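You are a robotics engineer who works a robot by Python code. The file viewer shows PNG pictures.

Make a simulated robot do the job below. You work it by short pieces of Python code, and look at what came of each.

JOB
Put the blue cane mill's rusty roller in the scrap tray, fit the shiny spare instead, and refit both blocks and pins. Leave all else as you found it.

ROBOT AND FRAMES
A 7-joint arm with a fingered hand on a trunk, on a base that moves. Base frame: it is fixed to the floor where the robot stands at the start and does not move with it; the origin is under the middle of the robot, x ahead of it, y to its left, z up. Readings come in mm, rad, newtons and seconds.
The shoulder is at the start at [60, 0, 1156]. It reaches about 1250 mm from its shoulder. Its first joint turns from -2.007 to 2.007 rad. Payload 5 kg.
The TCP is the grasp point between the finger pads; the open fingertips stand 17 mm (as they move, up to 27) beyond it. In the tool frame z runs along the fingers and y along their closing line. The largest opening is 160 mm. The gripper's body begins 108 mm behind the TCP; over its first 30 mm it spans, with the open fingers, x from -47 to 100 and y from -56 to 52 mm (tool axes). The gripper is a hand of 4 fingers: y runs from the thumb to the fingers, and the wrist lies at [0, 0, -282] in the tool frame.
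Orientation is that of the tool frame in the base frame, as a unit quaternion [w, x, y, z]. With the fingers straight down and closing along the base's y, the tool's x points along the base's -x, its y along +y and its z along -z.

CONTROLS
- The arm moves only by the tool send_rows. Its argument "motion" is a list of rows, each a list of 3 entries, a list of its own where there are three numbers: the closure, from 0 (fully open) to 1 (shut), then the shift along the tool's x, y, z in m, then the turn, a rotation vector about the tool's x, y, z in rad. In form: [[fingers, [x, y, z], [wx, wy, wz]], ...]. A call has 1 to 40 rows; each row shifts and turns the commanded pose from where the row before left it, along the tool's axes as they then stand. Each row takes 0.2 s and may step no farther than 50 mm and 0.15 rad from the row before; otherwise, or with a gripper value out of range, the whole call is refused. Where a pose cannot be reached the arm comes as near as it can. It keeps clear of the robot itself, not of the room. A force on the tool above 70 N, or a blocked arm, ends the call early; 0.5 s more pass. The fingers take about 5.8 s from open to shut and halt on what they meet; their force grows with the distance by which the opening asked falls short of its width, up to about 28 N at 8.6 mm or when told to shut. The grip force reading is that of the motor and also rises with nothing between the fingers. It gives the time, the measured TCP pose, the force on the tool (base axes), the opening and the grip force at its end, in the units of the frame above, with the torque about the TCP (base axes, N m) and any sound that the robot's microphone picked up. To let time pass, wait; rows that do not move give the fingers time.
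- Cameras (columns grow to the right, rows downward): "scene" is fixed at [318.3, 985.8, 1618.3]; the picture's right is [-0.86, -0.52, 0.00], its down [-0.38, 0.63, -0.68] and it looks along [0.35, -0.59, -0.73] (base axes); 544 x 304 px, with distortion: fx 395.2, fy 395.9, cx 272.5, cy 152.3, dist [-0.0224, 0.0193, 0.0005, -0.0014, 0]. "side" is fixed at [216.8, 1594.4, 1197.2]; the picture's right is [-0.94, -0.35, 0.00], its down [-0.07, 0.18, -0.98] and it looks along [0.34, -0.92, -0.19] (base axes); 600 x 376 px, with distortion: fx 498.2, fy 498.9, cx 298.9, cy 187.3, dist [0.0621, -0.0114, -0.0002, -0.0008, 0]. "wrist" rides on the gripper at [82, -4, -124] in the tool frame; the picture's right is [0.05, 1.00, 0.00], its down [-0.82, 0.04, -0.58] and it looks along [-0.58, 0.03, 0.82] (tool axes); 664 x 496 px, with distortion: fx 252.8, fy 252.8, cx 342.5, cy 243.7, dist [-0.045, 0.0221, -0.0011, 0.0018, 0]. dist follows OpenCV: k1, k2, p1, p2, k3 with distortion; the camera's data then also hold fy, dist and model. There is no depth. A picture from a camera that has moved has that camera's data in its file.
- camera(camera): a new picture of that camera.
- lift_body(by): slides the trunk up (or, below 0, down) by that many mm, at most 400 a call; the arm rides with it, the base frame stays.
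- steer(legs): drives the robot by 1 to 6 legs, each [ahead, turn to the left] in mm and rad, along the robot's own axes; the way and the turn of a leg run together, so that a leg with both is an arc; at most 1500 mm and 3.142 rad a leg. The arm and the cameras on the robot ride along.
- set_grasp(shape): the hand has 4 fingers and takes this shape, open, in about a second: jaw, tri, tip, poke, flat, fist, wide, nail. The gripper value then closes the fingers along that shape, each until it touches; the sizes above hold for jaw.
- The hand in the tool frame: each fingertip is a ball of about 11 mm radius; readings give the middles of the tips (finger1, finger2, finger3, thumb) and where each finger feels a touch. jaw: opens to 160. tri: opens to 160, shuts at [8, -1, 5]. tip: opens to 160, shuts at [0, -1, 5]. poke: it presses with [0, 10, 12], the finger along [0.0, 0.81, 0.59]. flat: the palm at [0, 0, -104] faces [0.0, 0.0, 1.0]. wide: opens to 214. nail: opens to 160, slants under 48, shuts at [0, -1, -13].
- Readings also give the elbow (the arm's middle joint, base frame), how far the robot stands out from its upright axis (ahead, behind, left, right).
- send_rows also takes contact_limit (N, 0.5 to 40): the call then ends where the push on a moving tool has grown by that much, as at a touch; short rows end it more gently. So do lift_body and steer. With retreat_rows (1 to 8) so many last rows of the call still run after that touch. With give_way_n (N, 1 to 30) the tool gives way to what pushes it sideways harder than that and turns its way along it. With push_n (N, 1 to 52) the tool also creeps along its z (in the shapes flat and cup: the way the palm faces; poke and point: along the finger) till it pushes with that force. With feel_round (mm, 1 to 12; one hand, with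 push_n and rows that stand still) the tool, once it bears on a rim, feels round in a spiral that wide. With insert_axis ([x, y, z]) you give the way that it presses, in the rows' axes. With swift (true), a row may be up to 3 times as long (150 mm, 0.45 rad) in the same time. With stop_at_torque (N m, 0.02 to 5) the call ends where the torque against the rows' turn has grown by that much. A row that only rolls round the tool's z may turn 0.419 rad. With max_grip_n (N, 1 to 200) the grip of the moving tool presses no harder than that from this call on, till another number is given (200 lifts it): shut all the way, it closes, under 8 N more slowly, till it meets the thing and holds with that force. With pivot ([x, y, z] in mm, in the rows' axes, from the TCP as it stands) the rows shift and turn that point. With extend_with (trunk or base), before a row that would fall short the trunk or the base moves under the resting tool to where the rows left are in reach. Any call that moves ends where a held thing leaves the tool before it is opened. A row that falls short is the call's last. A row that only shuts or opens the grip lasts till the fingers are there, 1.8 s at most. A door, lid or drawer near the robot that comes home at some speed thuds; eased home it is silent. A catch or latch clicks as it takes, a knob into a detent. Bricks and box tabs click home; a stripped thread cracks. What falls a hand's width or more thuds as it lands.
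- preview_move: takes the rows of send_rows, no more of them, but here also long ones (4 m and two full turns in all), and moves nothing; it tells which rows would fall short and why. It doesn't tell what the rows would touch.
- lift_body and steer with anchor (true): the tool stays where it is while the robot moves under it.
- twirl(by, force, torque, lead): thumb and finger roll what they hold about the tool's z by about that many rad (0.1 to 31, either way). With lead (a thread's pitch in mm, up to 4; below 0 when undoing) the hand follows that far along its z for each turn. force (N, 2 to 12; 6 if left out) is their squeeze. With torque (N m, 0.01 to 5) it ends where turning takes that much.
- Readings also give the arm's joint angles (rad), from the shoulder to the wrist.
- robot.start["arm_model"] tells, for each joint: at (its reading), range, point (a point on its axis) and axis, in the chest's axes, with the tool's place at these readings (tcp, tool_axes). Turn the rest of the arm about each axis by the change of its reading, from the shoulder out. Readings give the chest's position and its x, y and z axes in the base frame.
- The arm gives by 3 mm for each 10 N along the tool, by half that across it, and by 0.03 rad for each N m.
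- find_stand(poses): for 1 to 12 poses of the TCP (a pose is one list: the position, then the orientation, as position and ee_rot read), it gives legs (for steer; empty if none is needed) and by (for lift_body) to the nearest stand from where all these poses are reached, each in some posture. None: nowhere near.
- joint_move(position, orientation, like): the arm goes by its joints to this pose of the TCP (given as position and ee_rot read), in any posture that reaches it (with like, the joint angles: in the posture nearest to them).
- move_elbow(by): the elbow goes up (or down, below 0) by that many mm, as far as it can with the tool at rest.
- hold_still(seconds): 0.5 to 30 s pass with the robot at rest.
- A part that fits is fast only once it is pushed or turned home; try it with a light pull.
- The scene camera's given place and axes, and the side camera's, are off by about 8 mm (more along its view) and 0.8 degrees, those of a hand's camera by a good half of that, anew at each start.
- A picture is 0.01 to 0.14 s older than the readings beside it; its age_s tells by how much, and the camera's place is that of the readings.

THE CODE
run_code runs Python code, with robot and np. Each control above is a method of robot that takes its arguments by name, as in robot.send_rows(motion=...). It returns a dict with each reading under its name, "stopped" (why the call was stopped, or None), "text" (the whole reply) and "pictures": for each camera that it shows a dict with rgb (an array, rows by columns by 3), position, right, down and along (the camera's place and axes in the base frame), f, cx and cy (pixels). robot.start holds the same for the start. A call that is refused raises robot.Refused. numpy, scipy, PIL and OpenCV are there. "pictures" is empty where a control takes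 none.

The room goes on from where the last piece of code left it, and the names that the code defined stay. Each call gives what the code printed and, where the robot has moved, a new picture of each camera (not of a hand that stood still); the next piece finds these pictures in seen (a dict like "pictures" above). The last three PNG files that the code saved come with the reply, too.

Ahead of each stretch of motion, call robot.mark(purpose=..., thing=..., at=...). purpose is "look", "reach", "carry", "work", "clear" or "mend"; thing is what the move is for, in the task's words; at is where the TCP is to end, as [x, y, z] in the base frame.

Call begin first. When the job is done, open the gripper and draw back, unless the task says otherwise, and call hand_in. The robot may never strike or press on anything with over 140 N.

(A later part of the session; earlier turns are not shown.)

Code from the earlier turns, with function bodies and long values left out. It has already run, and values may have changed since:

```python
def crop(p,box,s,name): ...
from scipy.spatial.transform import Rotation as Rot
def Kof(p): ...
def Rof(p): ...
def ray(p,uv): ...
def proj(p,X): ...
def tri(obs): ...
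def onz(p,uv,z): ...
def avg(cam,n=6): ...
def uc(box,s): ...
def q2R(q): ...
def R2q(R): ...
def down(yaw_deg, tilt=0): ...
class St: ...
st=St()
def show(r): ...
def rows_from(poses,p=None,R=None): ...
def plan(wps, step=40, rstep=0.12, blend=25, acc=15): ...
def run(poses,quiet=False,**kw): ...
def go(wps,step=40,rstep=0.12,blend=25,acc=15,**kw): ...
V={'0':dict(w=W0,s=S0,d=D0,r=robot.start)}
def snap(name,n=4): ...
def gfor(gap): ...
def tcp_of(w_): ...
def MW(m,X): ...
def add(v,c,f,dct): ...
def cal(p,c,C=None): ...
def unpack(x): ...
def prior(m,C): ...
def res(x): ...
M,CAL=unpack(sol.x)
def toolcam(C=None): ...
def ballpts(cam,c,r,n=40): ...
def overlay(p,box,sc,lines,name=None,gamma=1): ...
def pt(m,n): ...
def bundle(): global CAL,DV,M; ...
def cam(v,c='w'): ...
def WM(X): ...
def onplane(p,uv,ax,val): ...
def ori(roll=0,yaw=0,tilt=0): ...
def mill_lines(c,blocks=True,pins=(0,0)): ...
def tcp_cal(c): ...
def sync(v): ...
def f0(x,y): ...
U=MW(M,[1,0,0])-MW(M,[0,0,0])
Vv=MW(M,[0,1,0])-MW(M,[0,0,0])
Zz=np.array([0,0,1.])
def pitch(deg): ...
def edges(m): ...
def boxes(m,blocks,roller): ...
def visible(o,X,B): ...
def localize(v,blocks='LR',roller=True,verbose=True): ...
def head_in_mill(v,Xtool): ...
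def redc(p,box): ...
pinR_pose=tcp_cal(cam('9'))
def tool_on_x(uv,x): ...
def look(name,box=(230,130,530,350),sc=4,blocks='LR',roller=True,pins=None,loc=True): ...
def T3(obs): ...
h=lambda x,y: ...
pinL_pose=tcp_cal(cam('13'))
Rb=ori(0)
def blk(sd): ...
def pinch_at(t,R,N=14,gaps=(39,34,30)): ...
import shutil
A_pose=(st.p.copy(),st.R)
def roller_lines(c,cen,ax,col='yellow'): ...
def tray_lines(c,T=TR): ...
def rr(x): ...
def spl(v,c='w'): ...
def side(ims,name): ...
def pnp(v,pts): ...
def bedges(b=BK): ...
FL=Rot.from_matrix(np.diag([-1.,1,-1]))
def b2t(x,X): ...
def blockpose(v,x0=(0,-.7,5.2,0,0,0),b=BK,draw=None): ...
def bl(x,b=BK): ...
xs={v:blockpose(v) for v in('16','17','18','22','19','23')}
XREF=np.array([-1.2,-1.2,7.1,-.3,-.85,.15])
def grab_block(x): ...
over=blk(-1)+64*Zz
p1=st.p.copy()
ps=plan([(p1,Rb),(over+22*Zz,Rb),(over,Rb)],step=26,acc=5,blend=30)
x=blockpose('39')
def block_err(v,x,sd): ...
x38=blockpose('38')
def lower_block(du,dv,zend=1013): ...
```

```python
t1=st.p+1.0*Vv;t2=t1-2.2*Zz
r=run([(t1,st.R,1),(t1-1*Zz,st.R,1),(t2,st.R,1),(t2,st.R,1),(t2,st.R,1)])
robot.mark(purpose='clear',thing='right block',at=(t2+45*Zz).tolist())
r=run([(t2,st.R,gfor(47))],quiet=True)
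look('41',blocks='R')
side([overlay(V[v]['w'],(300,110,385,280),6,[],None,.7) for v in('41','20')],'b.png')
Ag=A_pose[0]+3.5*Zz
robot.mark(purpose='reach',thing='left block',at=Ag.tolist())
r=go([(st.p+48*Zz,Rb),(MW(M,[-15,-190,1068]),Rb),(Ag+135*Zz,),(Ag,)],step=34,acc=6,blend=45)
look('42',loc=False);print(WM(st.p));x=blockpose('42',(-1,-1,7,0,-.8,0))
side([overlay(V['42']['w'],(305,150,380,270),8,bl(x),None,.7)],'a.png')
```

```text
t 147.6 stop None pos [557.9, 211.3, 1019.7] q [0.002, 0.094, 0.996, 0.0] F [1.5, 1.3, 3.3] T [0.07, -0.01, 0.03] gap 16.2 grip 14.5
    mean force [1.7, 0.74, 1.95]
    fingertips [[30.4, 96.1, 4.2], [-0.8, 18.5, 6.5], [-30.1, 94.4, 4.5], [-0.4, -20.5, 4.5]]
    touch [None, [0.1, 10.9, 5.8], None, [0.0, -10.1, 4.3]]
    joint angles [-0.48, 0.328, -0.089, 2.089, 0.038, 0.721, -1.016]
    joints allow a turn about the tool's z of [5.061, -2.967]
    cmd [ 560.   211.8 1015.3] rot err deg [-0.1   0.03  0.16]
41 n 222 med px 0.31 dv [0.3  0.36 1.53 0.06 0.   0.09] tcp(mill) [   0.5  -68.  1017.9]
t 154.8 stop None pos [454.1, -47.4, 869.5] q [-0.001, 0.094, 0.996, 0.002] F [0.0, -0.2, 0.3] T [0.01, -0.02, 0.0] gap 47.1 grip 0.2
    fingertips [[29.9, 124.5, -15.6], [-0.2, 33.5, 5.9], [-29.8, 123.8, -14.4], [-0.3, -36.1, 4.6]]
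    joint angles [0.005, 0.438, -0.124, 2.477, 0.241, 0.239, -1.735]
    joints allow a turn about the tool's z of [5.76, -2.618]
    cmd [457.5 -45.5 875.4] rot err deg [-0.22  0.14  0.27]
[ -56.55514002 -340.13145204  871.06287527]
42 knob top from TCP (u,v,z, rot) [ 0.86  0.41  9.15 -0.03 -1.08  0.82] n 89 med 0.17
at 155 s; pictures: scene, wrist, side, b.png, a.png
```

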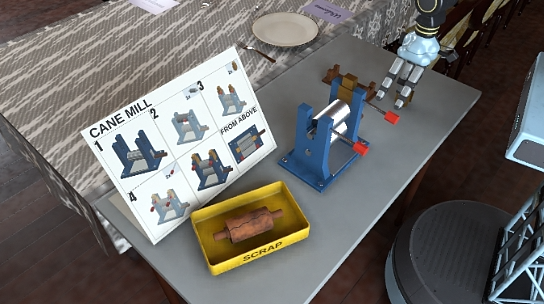

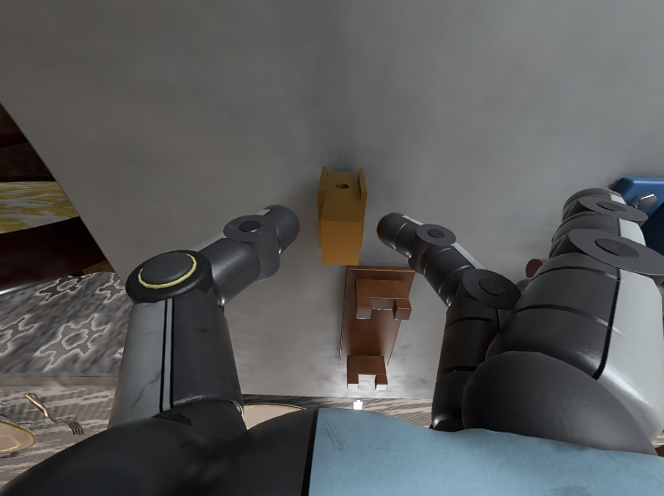

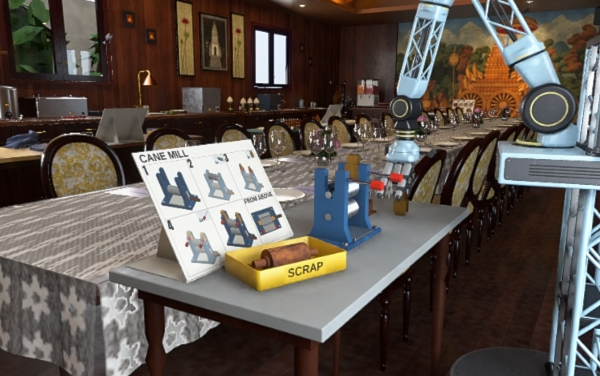

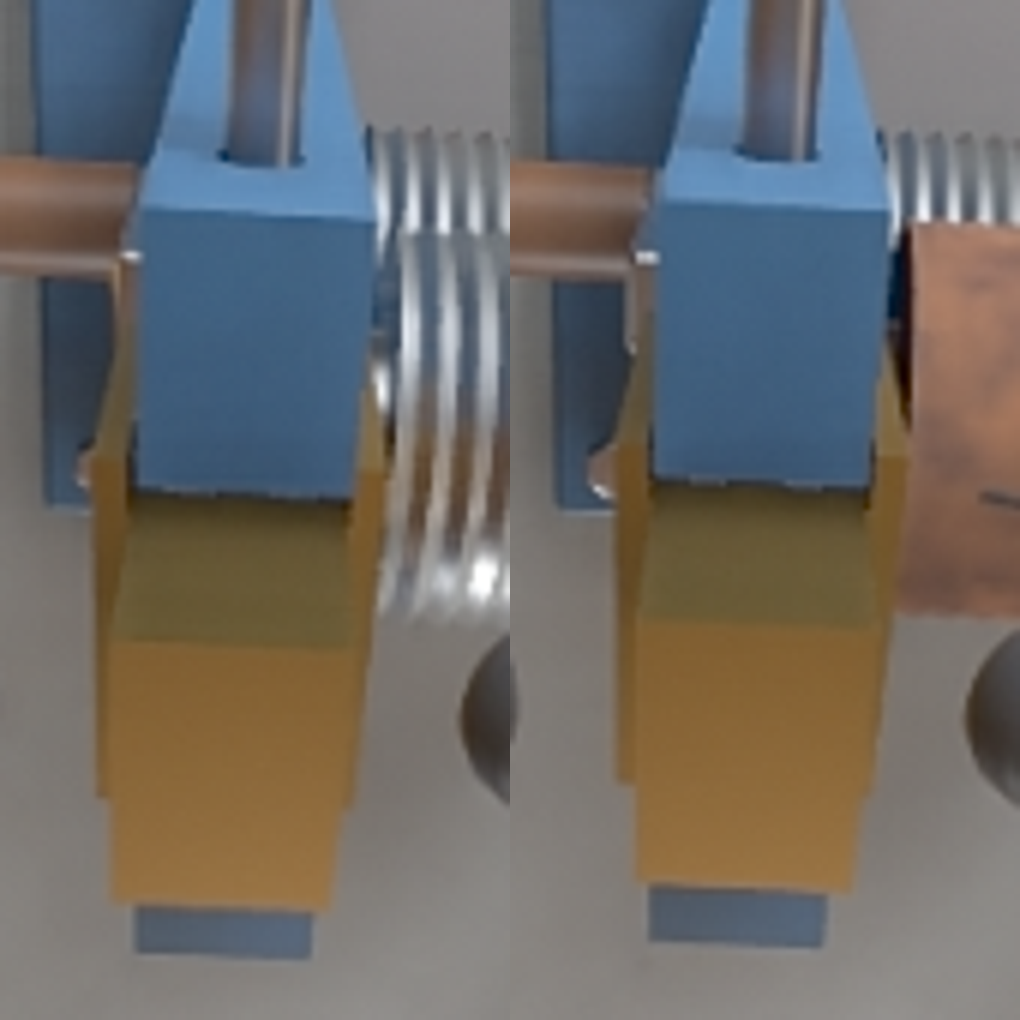

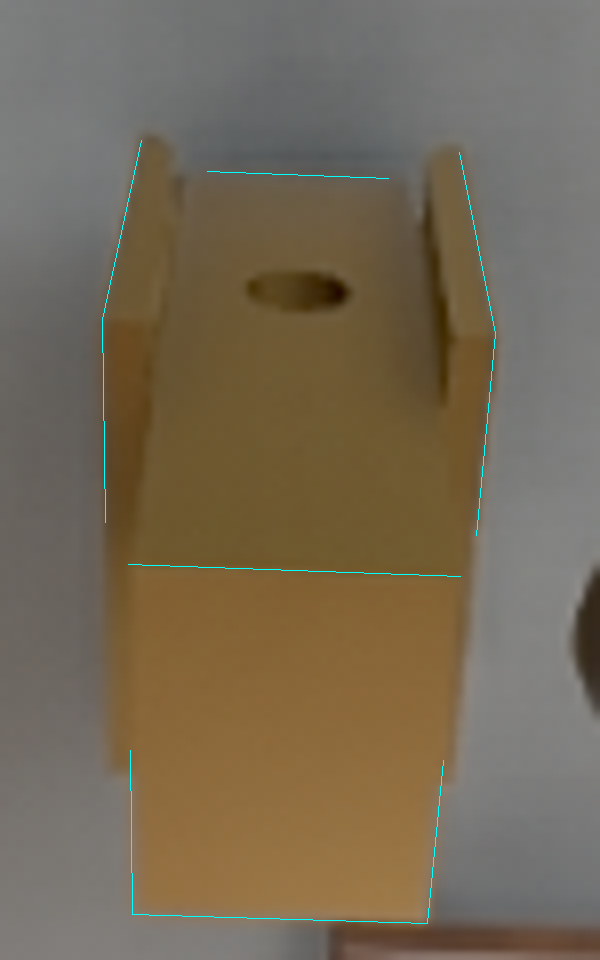

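```python
def grab_block(x):
    e=x-XREF;t=st.p+st.R.apply(FL.apply(e[:3]));R=Rot.from_euler('z',e[5],degrees=True)*st.R
    r=pinch_at(t,R,N=14,gaps=(42,36,31))
    assert 14<r['finger_gap']<23 and r['grip_force']>10
grab_block(x)
snap('43',3);sync('43');x43=blockpose('43')
over=blk(1)+64*Zz
robot.mark(purpose='carry',thing='left block',at=blk(1).tolist())
ps=plan([(st.p+135*Zz,Rb),(MW(M,[-20,-150,1126]),Rb),(MW(M,[0,M['c']+.5,1124]),Rb),(over,Rb)],step=34,acc=5,blend=60)
r=run(ps)
look('44',box=(250,90,450,290),sc=5,blocks='R')
be=block_err('44',x43,1)
side([overlay(V[v]['w'],(305,150,380,270),8,bl(x43),None,.7) for v in('44','43')],'b.png')
```

```text
t 157.9 stop None pos [455.7, -44.1, 872.1] q [0.0, 0.086, 0.996, 0.002] F [0.1, 0.9, 0.1] T [0.03, 0.01, -0.01] gap 16.9 grip 14.2
    mean force [0.22, 0.54, 0.0]
    fingertips [[29.8, 101.1, 3.0], [0.3, 17.4, 5.8], [-30.6, 100.7, 1.8], [-0.3, -21.9, 3.9]]
    touch [None, [-0.4, 10.1, 6.7], None, [-0.3, -12.2, 3.9]]
    joint angles [0.003, 0.435, -0.122, 2.471, 0.232, 0.246, -1.74]
    joints allow a turn about the tool's z of [5.76, -2.618]
    cmd [456.7 -44.5 873.1] rot err deg [-0.05 -0.23 -0.07]
43 knob top from TCP (u,v,z, rot) [-1.11 -1.87  7.7  -0.13 -0.91 -0.49] n 88 med 0.2
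t 163.3 stop None pos [586.4, 347.8, 1080.5] q [-0.003, 0.094, 0.996, 0.001] F [-0.2, 0.2, -4.7] T [0.04, 0.0, -0.01] gap 16.8 grip 13.7
    fingertips [[30.3, 96.0, 4.3], [0.3, 17.4, 5.8], [-30.5, 95.0, 4.0], [-0.3, -21.9, 3.9]]
    touch [None, [-0.3, 10.4, 6.4], None, [0.1, -12.3, 4.1]]
    joint angles [-0.585, 0.4, -0.003, 1.803, 0.007, 0.942, -0.805]
    joints allow a turn about the tool's z of [4.712, -3.142]
    cmd [ 584.8  347.  1083. ] rot err deg [-0.08  0.35  0.27]
44 n 223 med px 0.37 dv [ 0.35  0.22  0.75  0.02  0.06 -0.12] tcp(mill) [   3.7   71.1 1080.4]
top [   3.8    0.5 1086.2] foot [   3.5    0.7 1011.2] rot [ 0.15  0.22 -0.82]
at 163 s; pictures: scene, wrist, side, a.png, b.png
```

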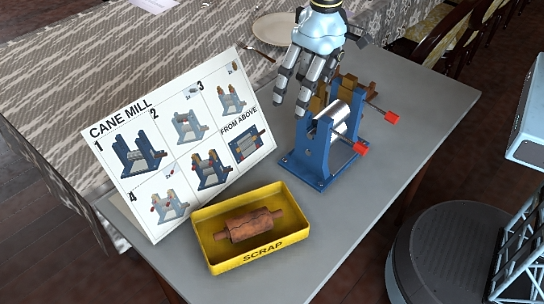

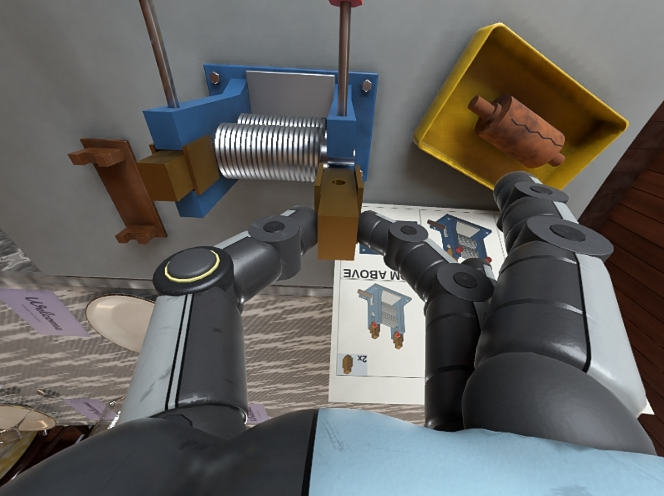

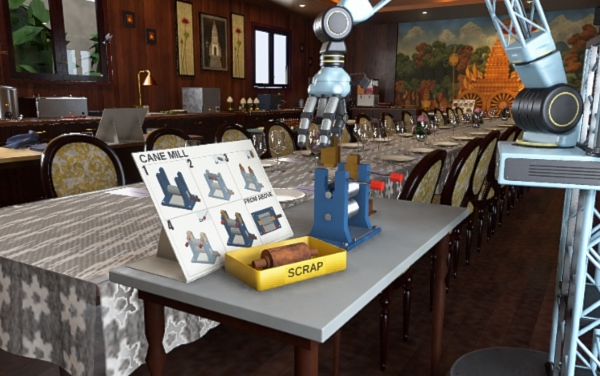

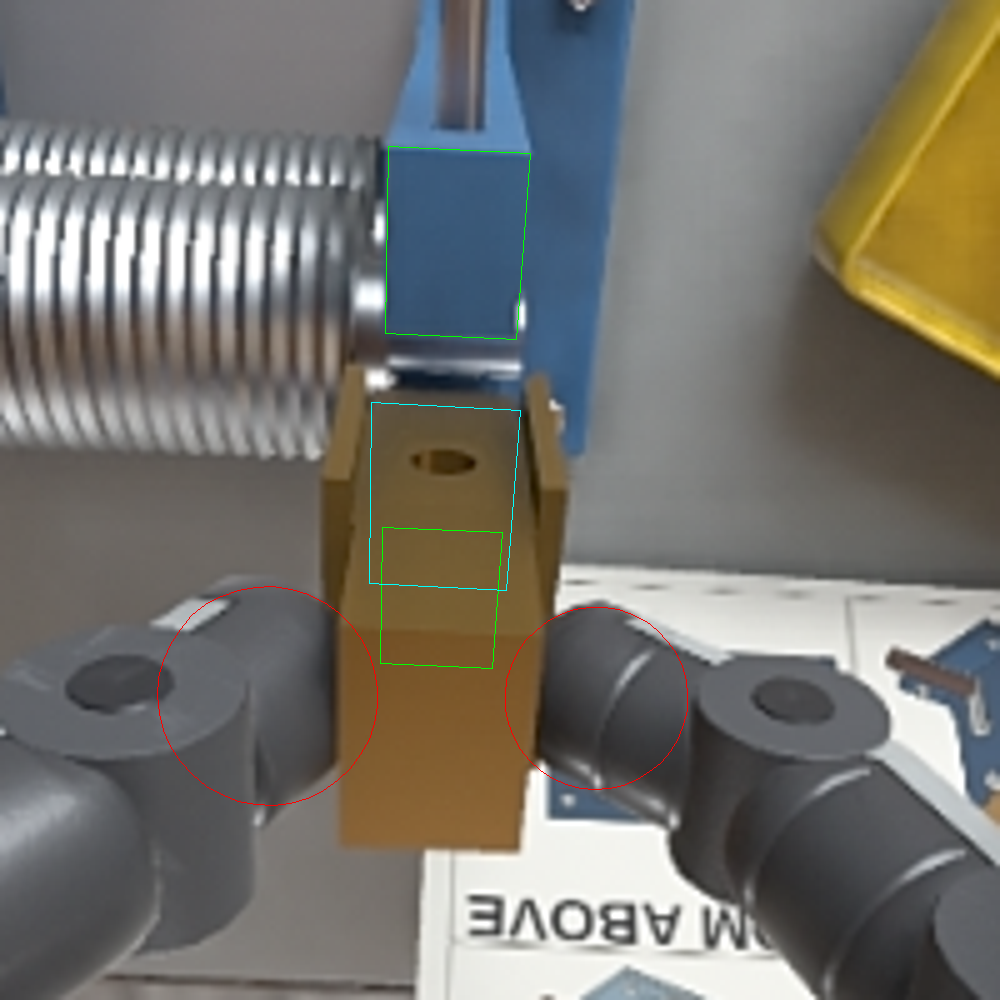

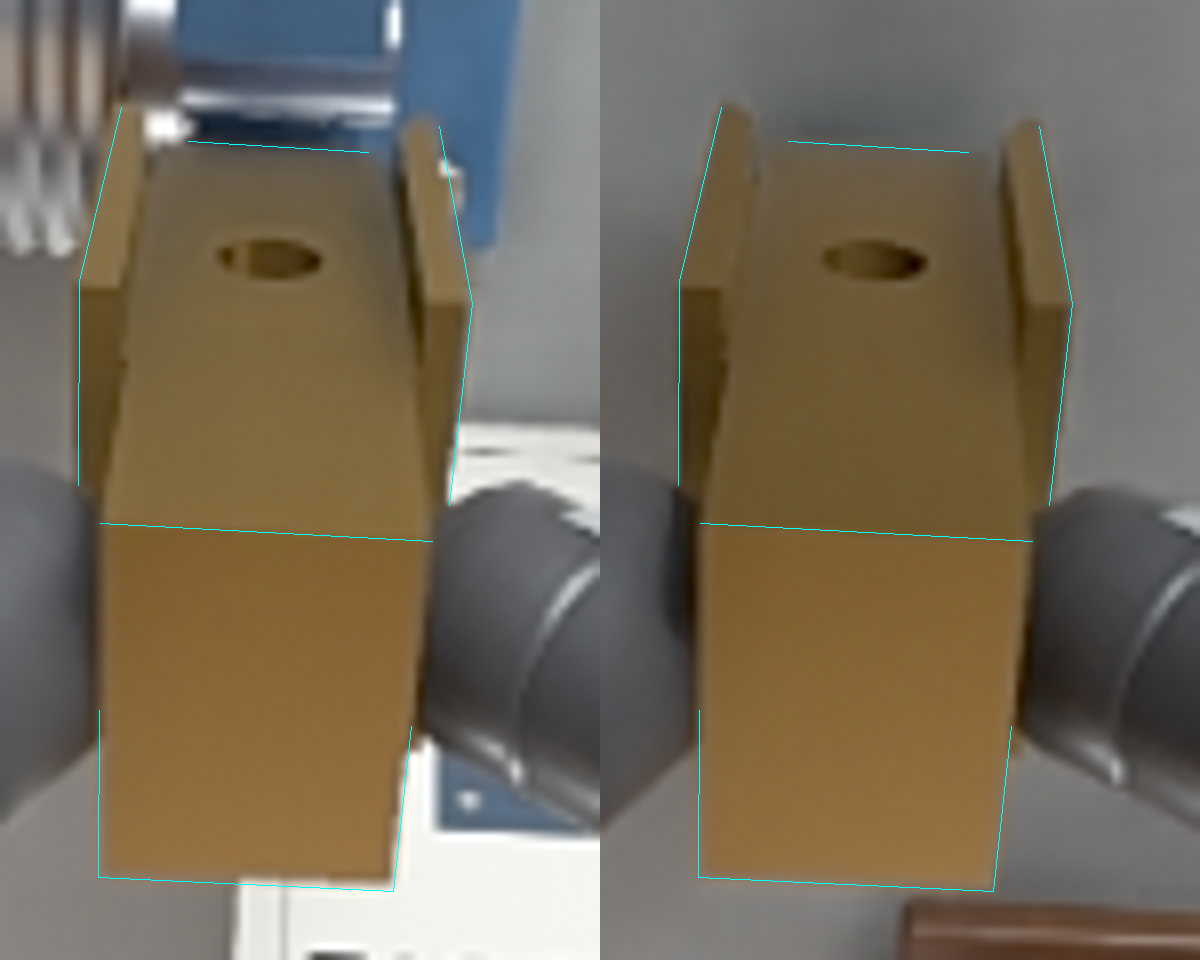

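```python
Rn=Rot.from_euler('z',.7,degrees=True)*st.R
r=go([(st.p-3.5*U-.3*Vv-5*Zz,Rn)],step=3,acc=2.5,quiet=True)
look('45',box=(250,90,450,290),sc=5,blocks='R')
(o1,o2),_=block_err('45',x43,1);e=(o1+o2)/2
assert abs(e[0])<2.5 and abs(e[1])<2.5
r=lower_block(-e[0]*.8,-(e[1]-.3)*.8)
look('46',box=(250,90,450,290),sc=5,blocks='LR')
side([overlay(V[v]['w'],(300,110,385,280),6,[],None,.7) for v in('46','15')],'b.png')
```

```text
45 n 216 med px 0.38 dv [-0.02  0.48  1.68  0.04  0.04 -0.03] tcp(mill) [  -0.7   70.8 1075.8]
top [  -0.6    0.2 1081.6] foot [  -0.9    0.5 1006.6] rot [ 0.2   0.22 -0.34]
t 168.9 stop stopped in row 19: the force on the tool changed by as much as was asked; the commanded pose now lies on the row's line, as far along as the tool got pos [581.8, 348.2, 1019.4] q [-0.003, 0.089, 0.996, 0.0] F [1.3, -0.4, -3.5] T [0.01, -0.02, 0.01] gap 16.9 grip 14.2
    fingertips [[30.3, 96.0, 4.3], [0.3, 17.4, 5.8], [-30.5, 95.0, 4.0], [-0.3, -21.9, 3.9]]
    touch [None, [-0.3, 10.4, 5.8], None, [0.6, -12.5, 4.2]]
    joint angles [-0.6, 0.464, -0.017, 1.857, 0.016, 0.824, -0.817]
    joints allow a turn about the tool's z of [4.712, -3.142]
    stopped in row 19 the force on the tool changed by as much as was asked; the commanded pose now lies on the row's line, as far along as the tool got
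    cmd [ 581.8  348.2 1019.4] rot err deg [0. 0. 0.]
46 n 222 med px 0.32 dv [ 0.25 -0.15  1.    0.05  0.01 -0.09] tcp(mill) [  -0.5   70.7 1018.7]
at 169 s; pictures: scene, wrist, side, a.png, b.png
```

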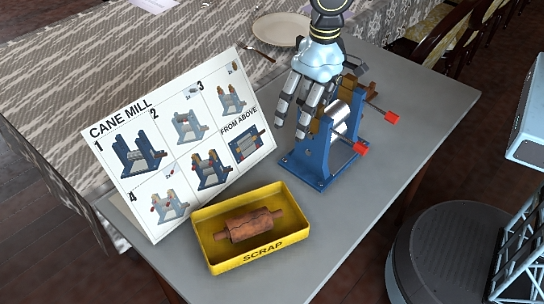

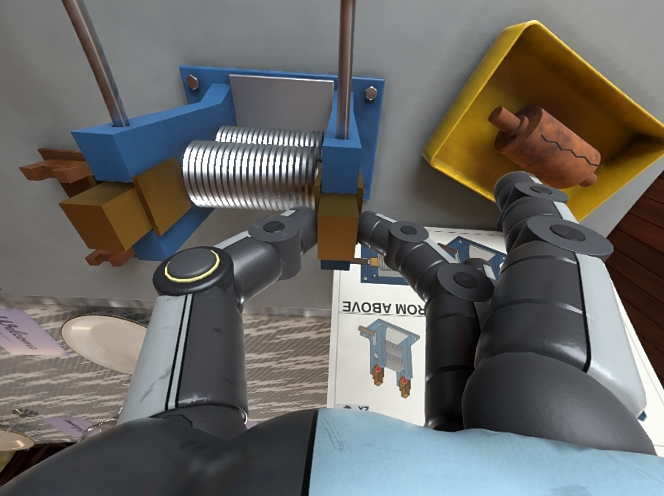

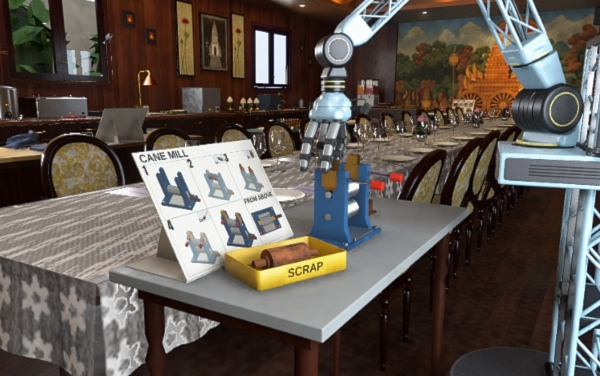

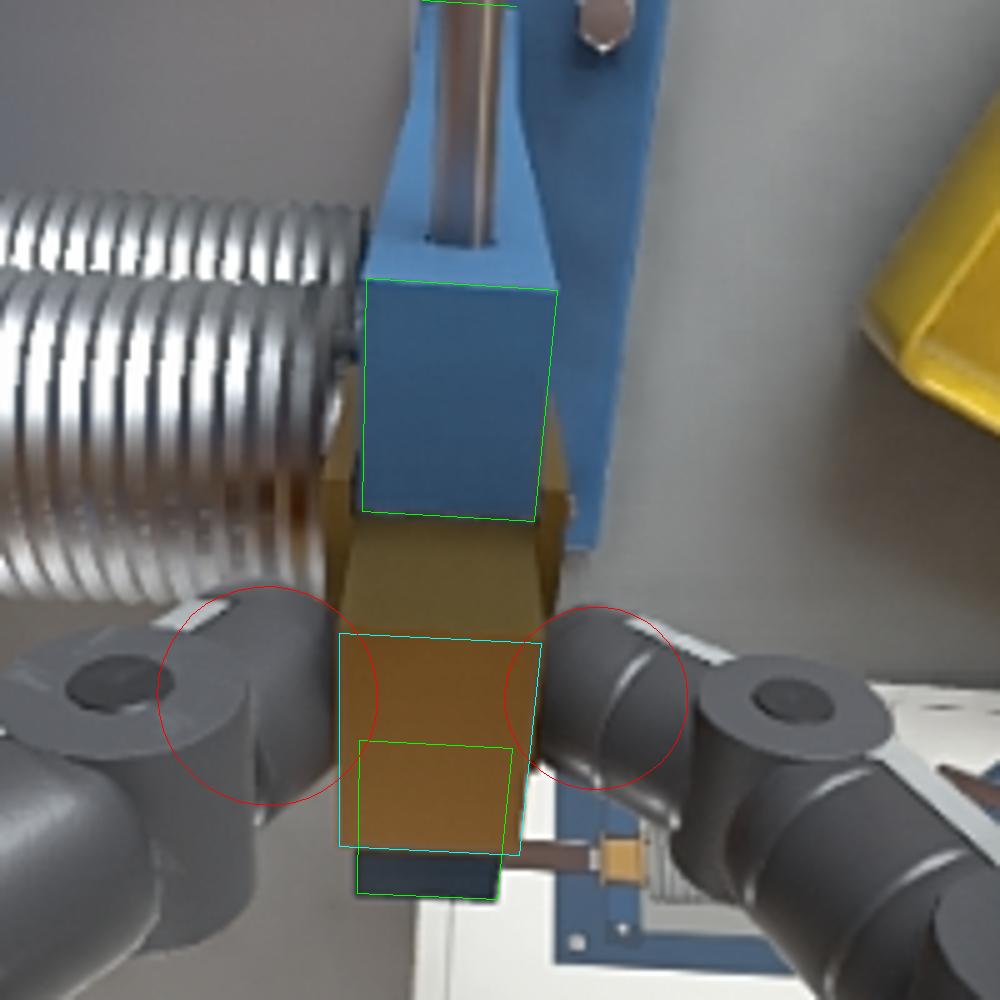

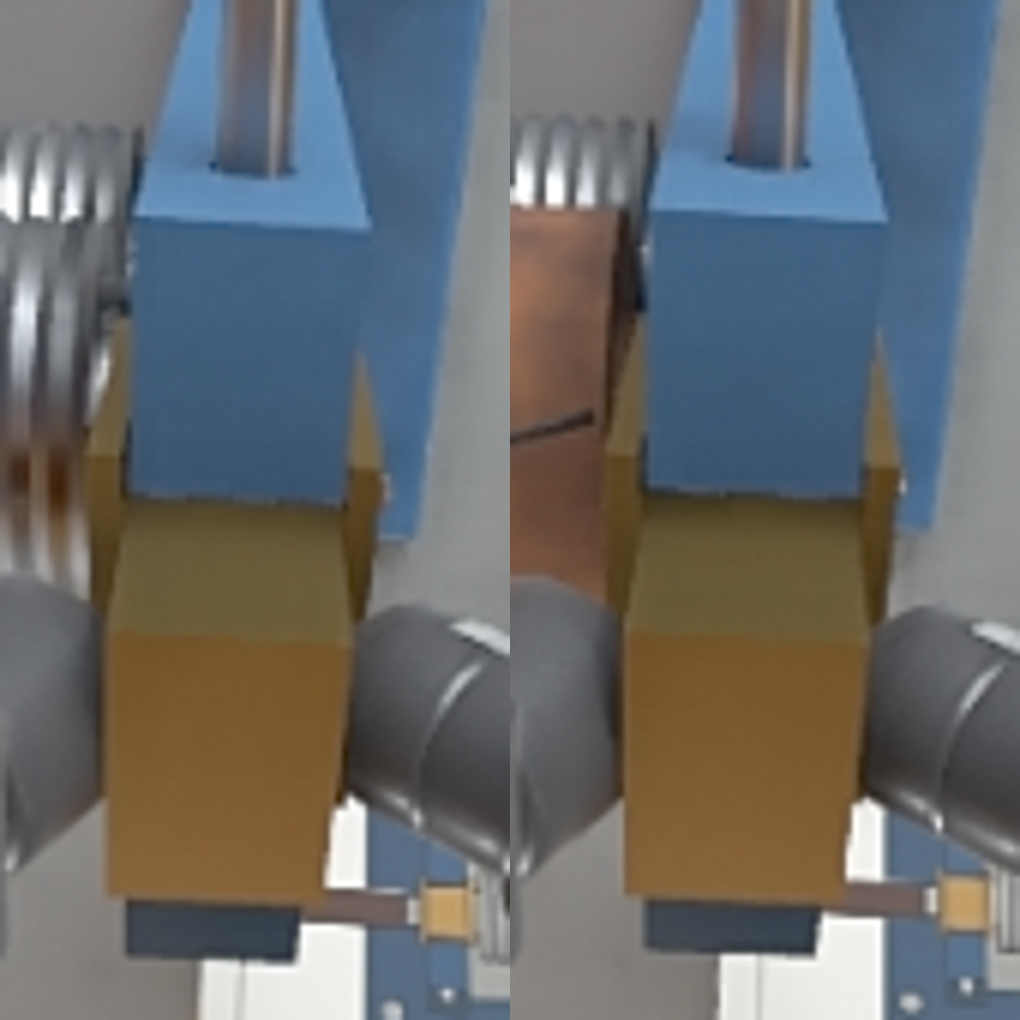

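```python
t1=st.p+.4*U;t2=t1-1.8*Zz
r=run([(t1-1*Zz,st.R,1),(t2,st.R,1),(t2,st.R,1)],quiet=True);print(r['contact_force'])
robot.mark(purpose='clear',thing='left block',at=(t2+25*Zz).tolist())
r=run([(t2,st.R,gfor(47))],quiet=True)
look('47',blocks='LR')
side([overlay(V[v]['w'],(300,110,385,280),6,[],None,.7) for v in('47','14')],'b.png')
pinch=np.array([0,-0.9,4.6])
hL=pinL_pose[0]+pinL_pose[1].apply([0,-1.,3.7]);print(WM(hL))
RL=pitch(5)*ori(13);tg=hL-RL.apply(pinch)
robot.mark(purpose='reach',thing='left pin',at=tg.tolist())
r=go([(st.p+22*Zz-12*U,),(tg+RL.apply([-6,0,-58]),RL),(tg,RL,gfor(45))],step=18,rstep=.07,acc=4,blend=20)
look('48',box=(230,170,530,390))
def pin_lines(c,h,sd,roll=0):
    m_=MW(M,[-M['hw'],sd*M['c'],M['zp']-.6]);ax=(m_-h)/np.linalg.norm(m_-h);a=np.cross(Zz,ax);a/=np.linalg.norm(a);b=np.cross(ax,a)
    th=np.arange(9)*np.pi/4+np.radians(roll)
    return [(proj(c,h+l*ax+M['rp']*(np.outer(np.cos(th),a)+np.outer(np.sin(th),b))),'yellow') for l in(-13,15)]
overlay(V['48']['w'],(270,180,420,380),5,mill_lines(cam('48'),False,None)+pin_lines(cam('48'),hL,1,-9.5),'a.png',.8);print(WM(tg))
```

```text
[-1.5, 1.5, 2.7]
47 n 222 med px 0.35 dv [ 0.64 -0.22  1.2   0.03  0.06 -0.05] tcp(mill) [  -0.1   70.5 1018.3]
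[-129.40527223   69.59454939  967.45669181]
t 175.2 stop None pos [455.6, 369.5, 968.8] q [0.053, 0.087, 0.989, 0.109] F [0.0, -0.1, -0.4] T [0.0, -0.01, -0.01] gap 44.6 grip 0.1
    fingertips [[30.4, 123.7, -14.4], [-0.6, 33.0, 7.0], [-29.7, 123.8, -15.3], [-0.8, -35.8, 4.2]]
    joint angles [-0.623, 0.332, 0.099, 2.269, 0.138, 0.316, -0.808]
    joints allow a turn about the tool's z of [4.712, -3.491]
    cmd [457.1 370.4 972.1] rot err deg [-0.03  0.05  0.11]
48 n 65 med px 0.13 dv [ 0.19 -0.36  1.37  0.08 -0.    0.08] tcp(mill) [-128.9   68.7  969.5]
[-129.81355839   69.4367076   972.1234239 ]
at 175 s; pictures: scene, wrist, side, b.png, a.png
```

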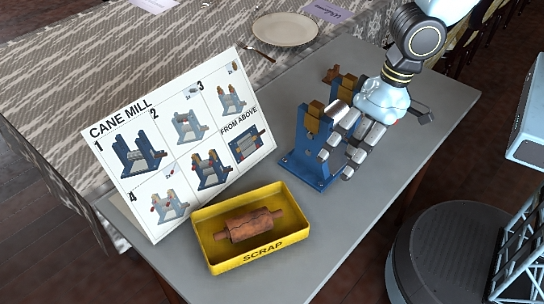

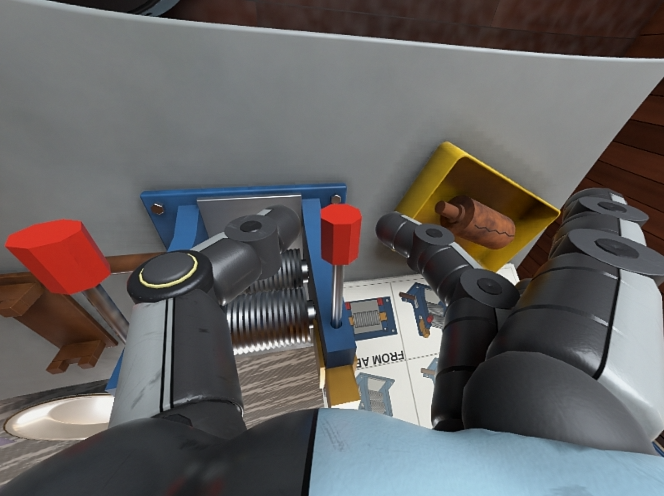

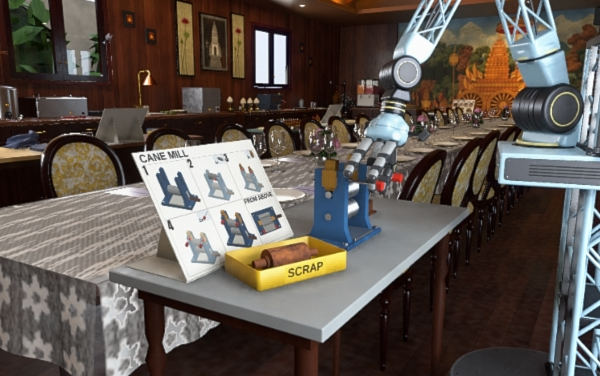

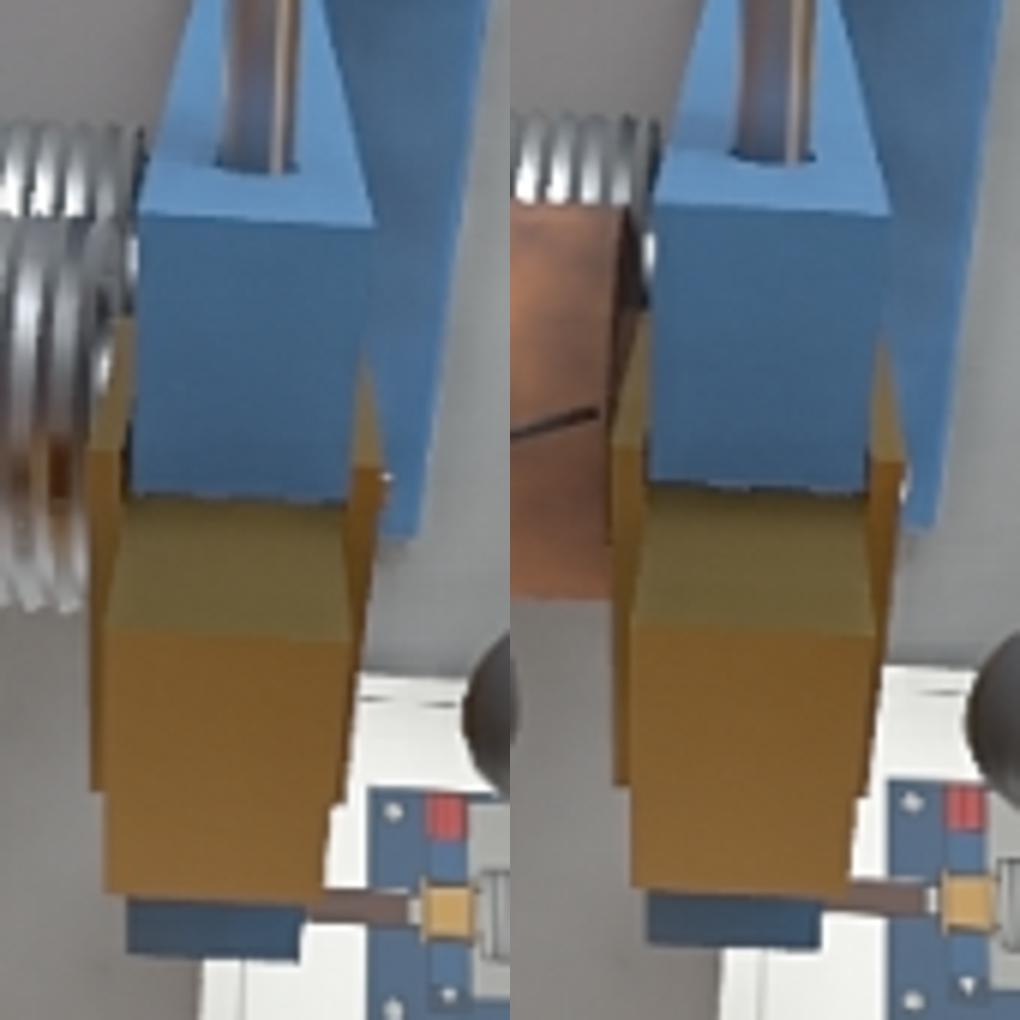

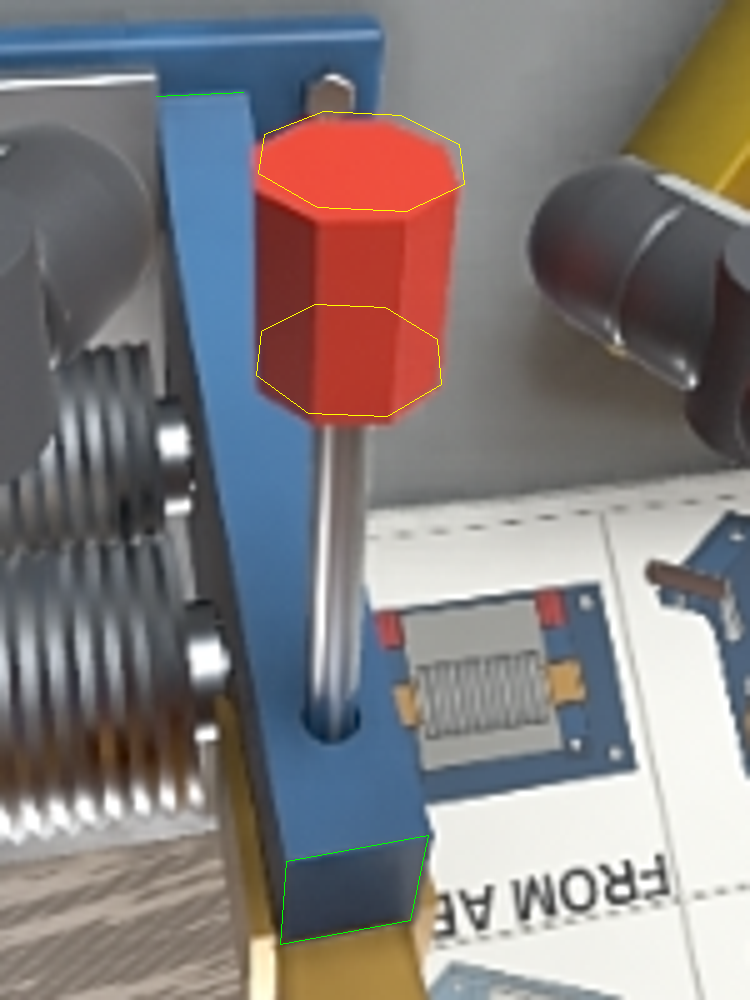

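```python
r=pinch_at(tg+.5*U+.3*Zz,RL,N=14,gaps=(40,35,30))
assert 14<r['finger_gap']<24 and r['grip_force']>10
look('49',box=(230,170,530,390));print(redc(V['49']['w'],(290,170,390,280)))
shutil.copy('a.png','b.png')
def push_pin(sd,roll,h_tool):
    R=ori(roll);h=WM(st.p+st.R.apply(h_tool));print('head',h.round(1))
    f=lambda u:MW(M,[u,sd*M['c'],M['zp']-.4])-R.apply(h_tool)
    robot.mark(purpose='work',thing=('left' if sd>0 else 'right')+' pin',at=f(-60.3).tolist())
    ps=plan([(f(h[0]+.5),R),(f(-66),R)],step=4,rstep=.03,acc=2,blend=2)
    ps+=[(f(u),R,1.) for u in np.arange(-64,-54,2.)]
    return run(ps,contact_limit=9)
r=push_pin(1,13,np.array([0,-.9,4.6]))
look('50',pins=(0,69));print(redc(V['50']['w'],(290,170,390,280)))
```

```text
t 178.0 stop None pos [455.9, 370.1, 971.9] q [0.052, 0.086, 0.989, 0.109] F [-0.4, -0.8, -0.1] T [0.02, 0.02, -0.05] gap 18.8 grip 14.1
    mean force [0.07, -0.05, -0.05]
    fingertips [[30.3, 106.2, -0.2], [0.4, 17.6, 6.0], [-29.7, 105.0, 0.1], [0.5, -22.1, 3.9]]
    touch [None, [-0.1, 9.6, 4.6], None, [-0.3, -11.4, 4.1]]
    joint angles [-0.625, 0.325, 0.099, 2.267, 0.136, 0.323, -0.805]
    joints allow a turn about the tool's z of [4.712, -3.491]
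    cmd [457.6 370.3 972.4] rot err deg [-0.02  0.18  0.01]
49 n 79 med px 0.21 dv [ 0.05 -0.53  0.26  0.19  0.04  0.02] tcp(mill) [-130.    69.6  972.2]
[ 337.83  231.55 2157.68]
head [-129.6   69.8  967.6]
t 183.6 stop None pos [525.1, 357.5, 979.4] q [0.01, 0.09, 0.989, 0.114] F [-7.9, 3.3, 0.0] T [0.0, 0.02, -0.03] gap 18.4 grip 14.2
    fingertips [[29.8, 107.6, -0.7], [0.4, 17.6, 6.0], [-30.3, 95.1, 4.0], [0.5, -22.1, 3.9]]
    touch [None, [-0.2, 9.9, 5.0], None, [-0.1, -12.3, 4.4]]
    joint angles [-0.449, 0.401, 0.15, 2.112, 0.234, 0.483, -1.005]
    joints allow a turn about the tool's z of [4.712, -3.142]
    cmd [529.6 356.5 979.7] rot err deg [-0.15  0.07 -0.11]
50 n 154 med px 0.33 dv [-0.76  0.27  0.91  0.05  0.01 -0.03] tcp(mill) [-59.2  68.9 979.6]
[ 338.38  230.86 2128.12]
at 184 s; pictures: scene, wrist, side, b.png, a.png
```

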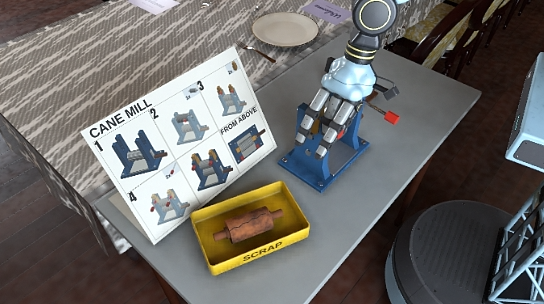

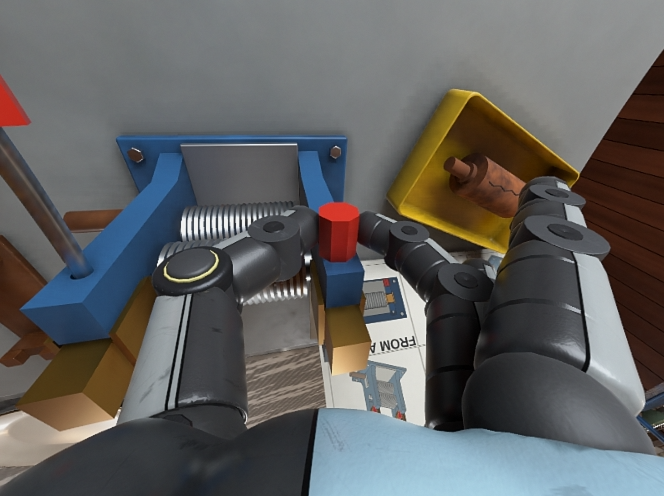

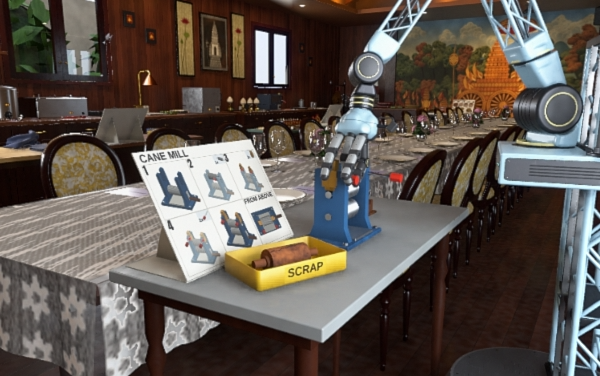

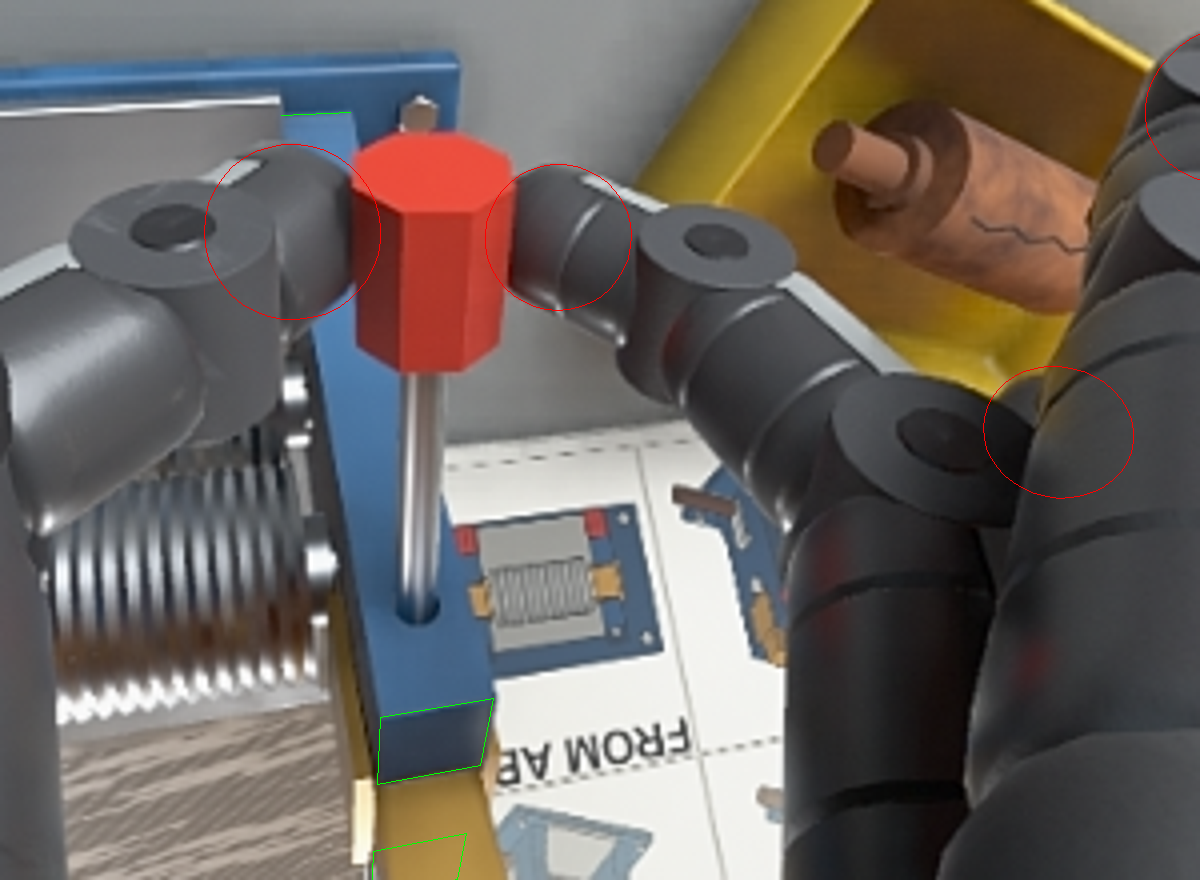

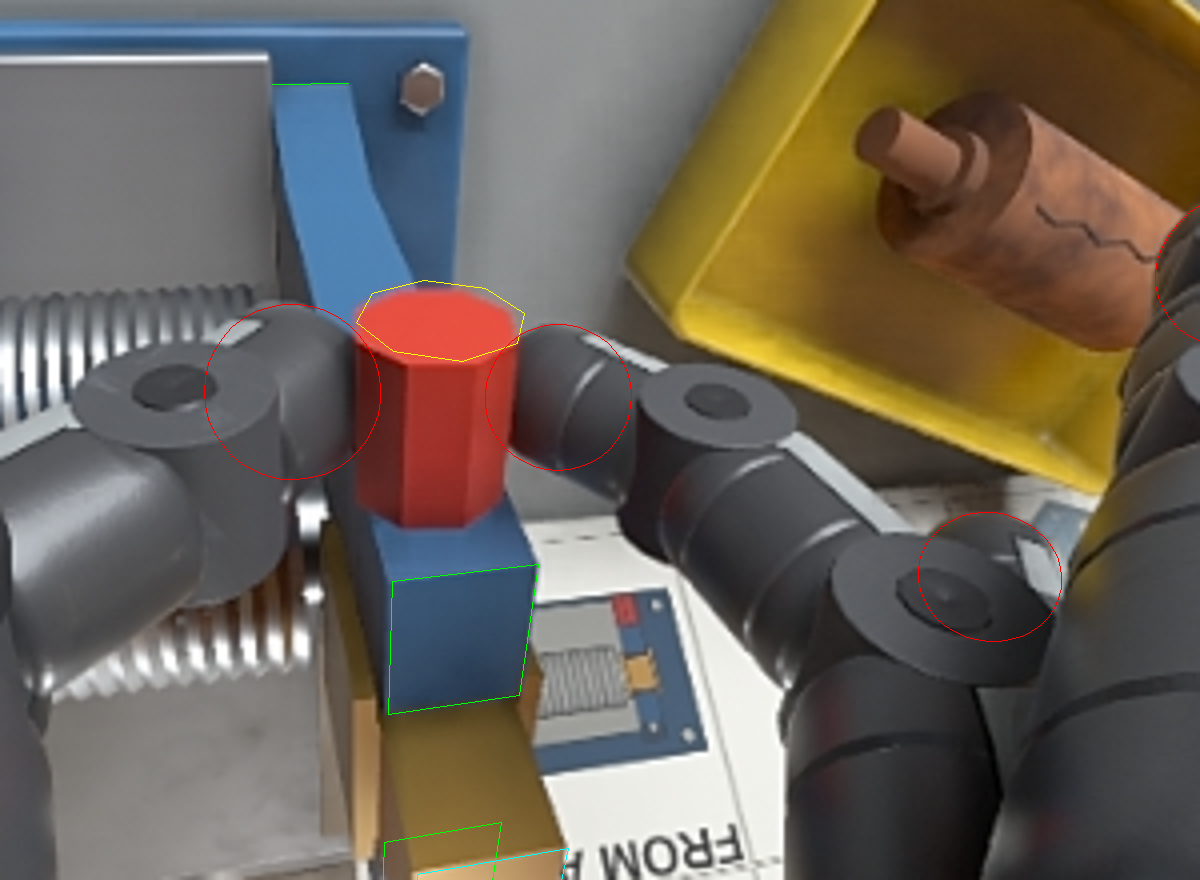

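```python
robot.mark(purpose='clear',thing='left pin',at=(st.p+st.R.apply([8,0,-55])).tolist())
r=run([(st.p,st.R,gfor(45))],quiet=True)
look('51',pins=(0,69));shutil.copy('a.png','b.png')
hR=pinR_pose[0]+pinR_pose[1].apply([-.3,-.7,4.2]);print(WM(hR))
RR=pitch(5)*ori(22.5);tg=hR-RR.apply(pinch)
robot.mark(purpose='reach',thing='right pin',at=tg.tolist())
r=go([(st.p+st.R.apply([10,0,-55]),),(tg+RR.apply([0,0,-64]),RR),(tg,RR)],step=22,rstep=.07,acc=4.5,blend=20)
look('52',box=(230,170,530,390))
overlay(V['52']['w'],(270,180,420,380),5,mill_lines(cam('52'),False,None)+pin_lines(cam('52'),hR,-1,0),'a.png',.8);print(WM(tg))
```

```text
51 n 156 med px 0.2 dv [ 1.45 -0.07  0.94  0.06  0.04  0.11] tcp(mill) [-59.8  70.  979.2]
[-128.61661493  -67.3434554   968.18045927]
t 190.1 stop None pos [434.6, 234.3, 972.6] q [0.058, 0.081, 0.977, 0.189] F [0.0, 0.7, 0.0] T [-0.02, -0.01, -0.01] gap 44.6 grip 0.0
    fingertips [[30.4, 125.6, -14.2], [0.3, 33.8, 6.9], [-30.0, 125.3, -14.6], [0.5, -34.4, 3.7]]
    joint angles [-0.07, 0.197, 0.326, 2.543, 1.045, 0.257, -2.019]
    joints allow a turn about the tool's z of [5.236, -3.316]
    cmd [432.8 234.8 972.8] rot err deg [0.16 0.28 0.  ]
52 n 72 med px 0.17 dv [-0.73  0.4   1.04  0.06  0.09  0.07] tcp(mill) [-125.4  -69.7  973.8]
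[-129.01703115  -68.27230761  972.75723765]
at 190 s; pictures: scene, wrist, side, b.png, a.png
```

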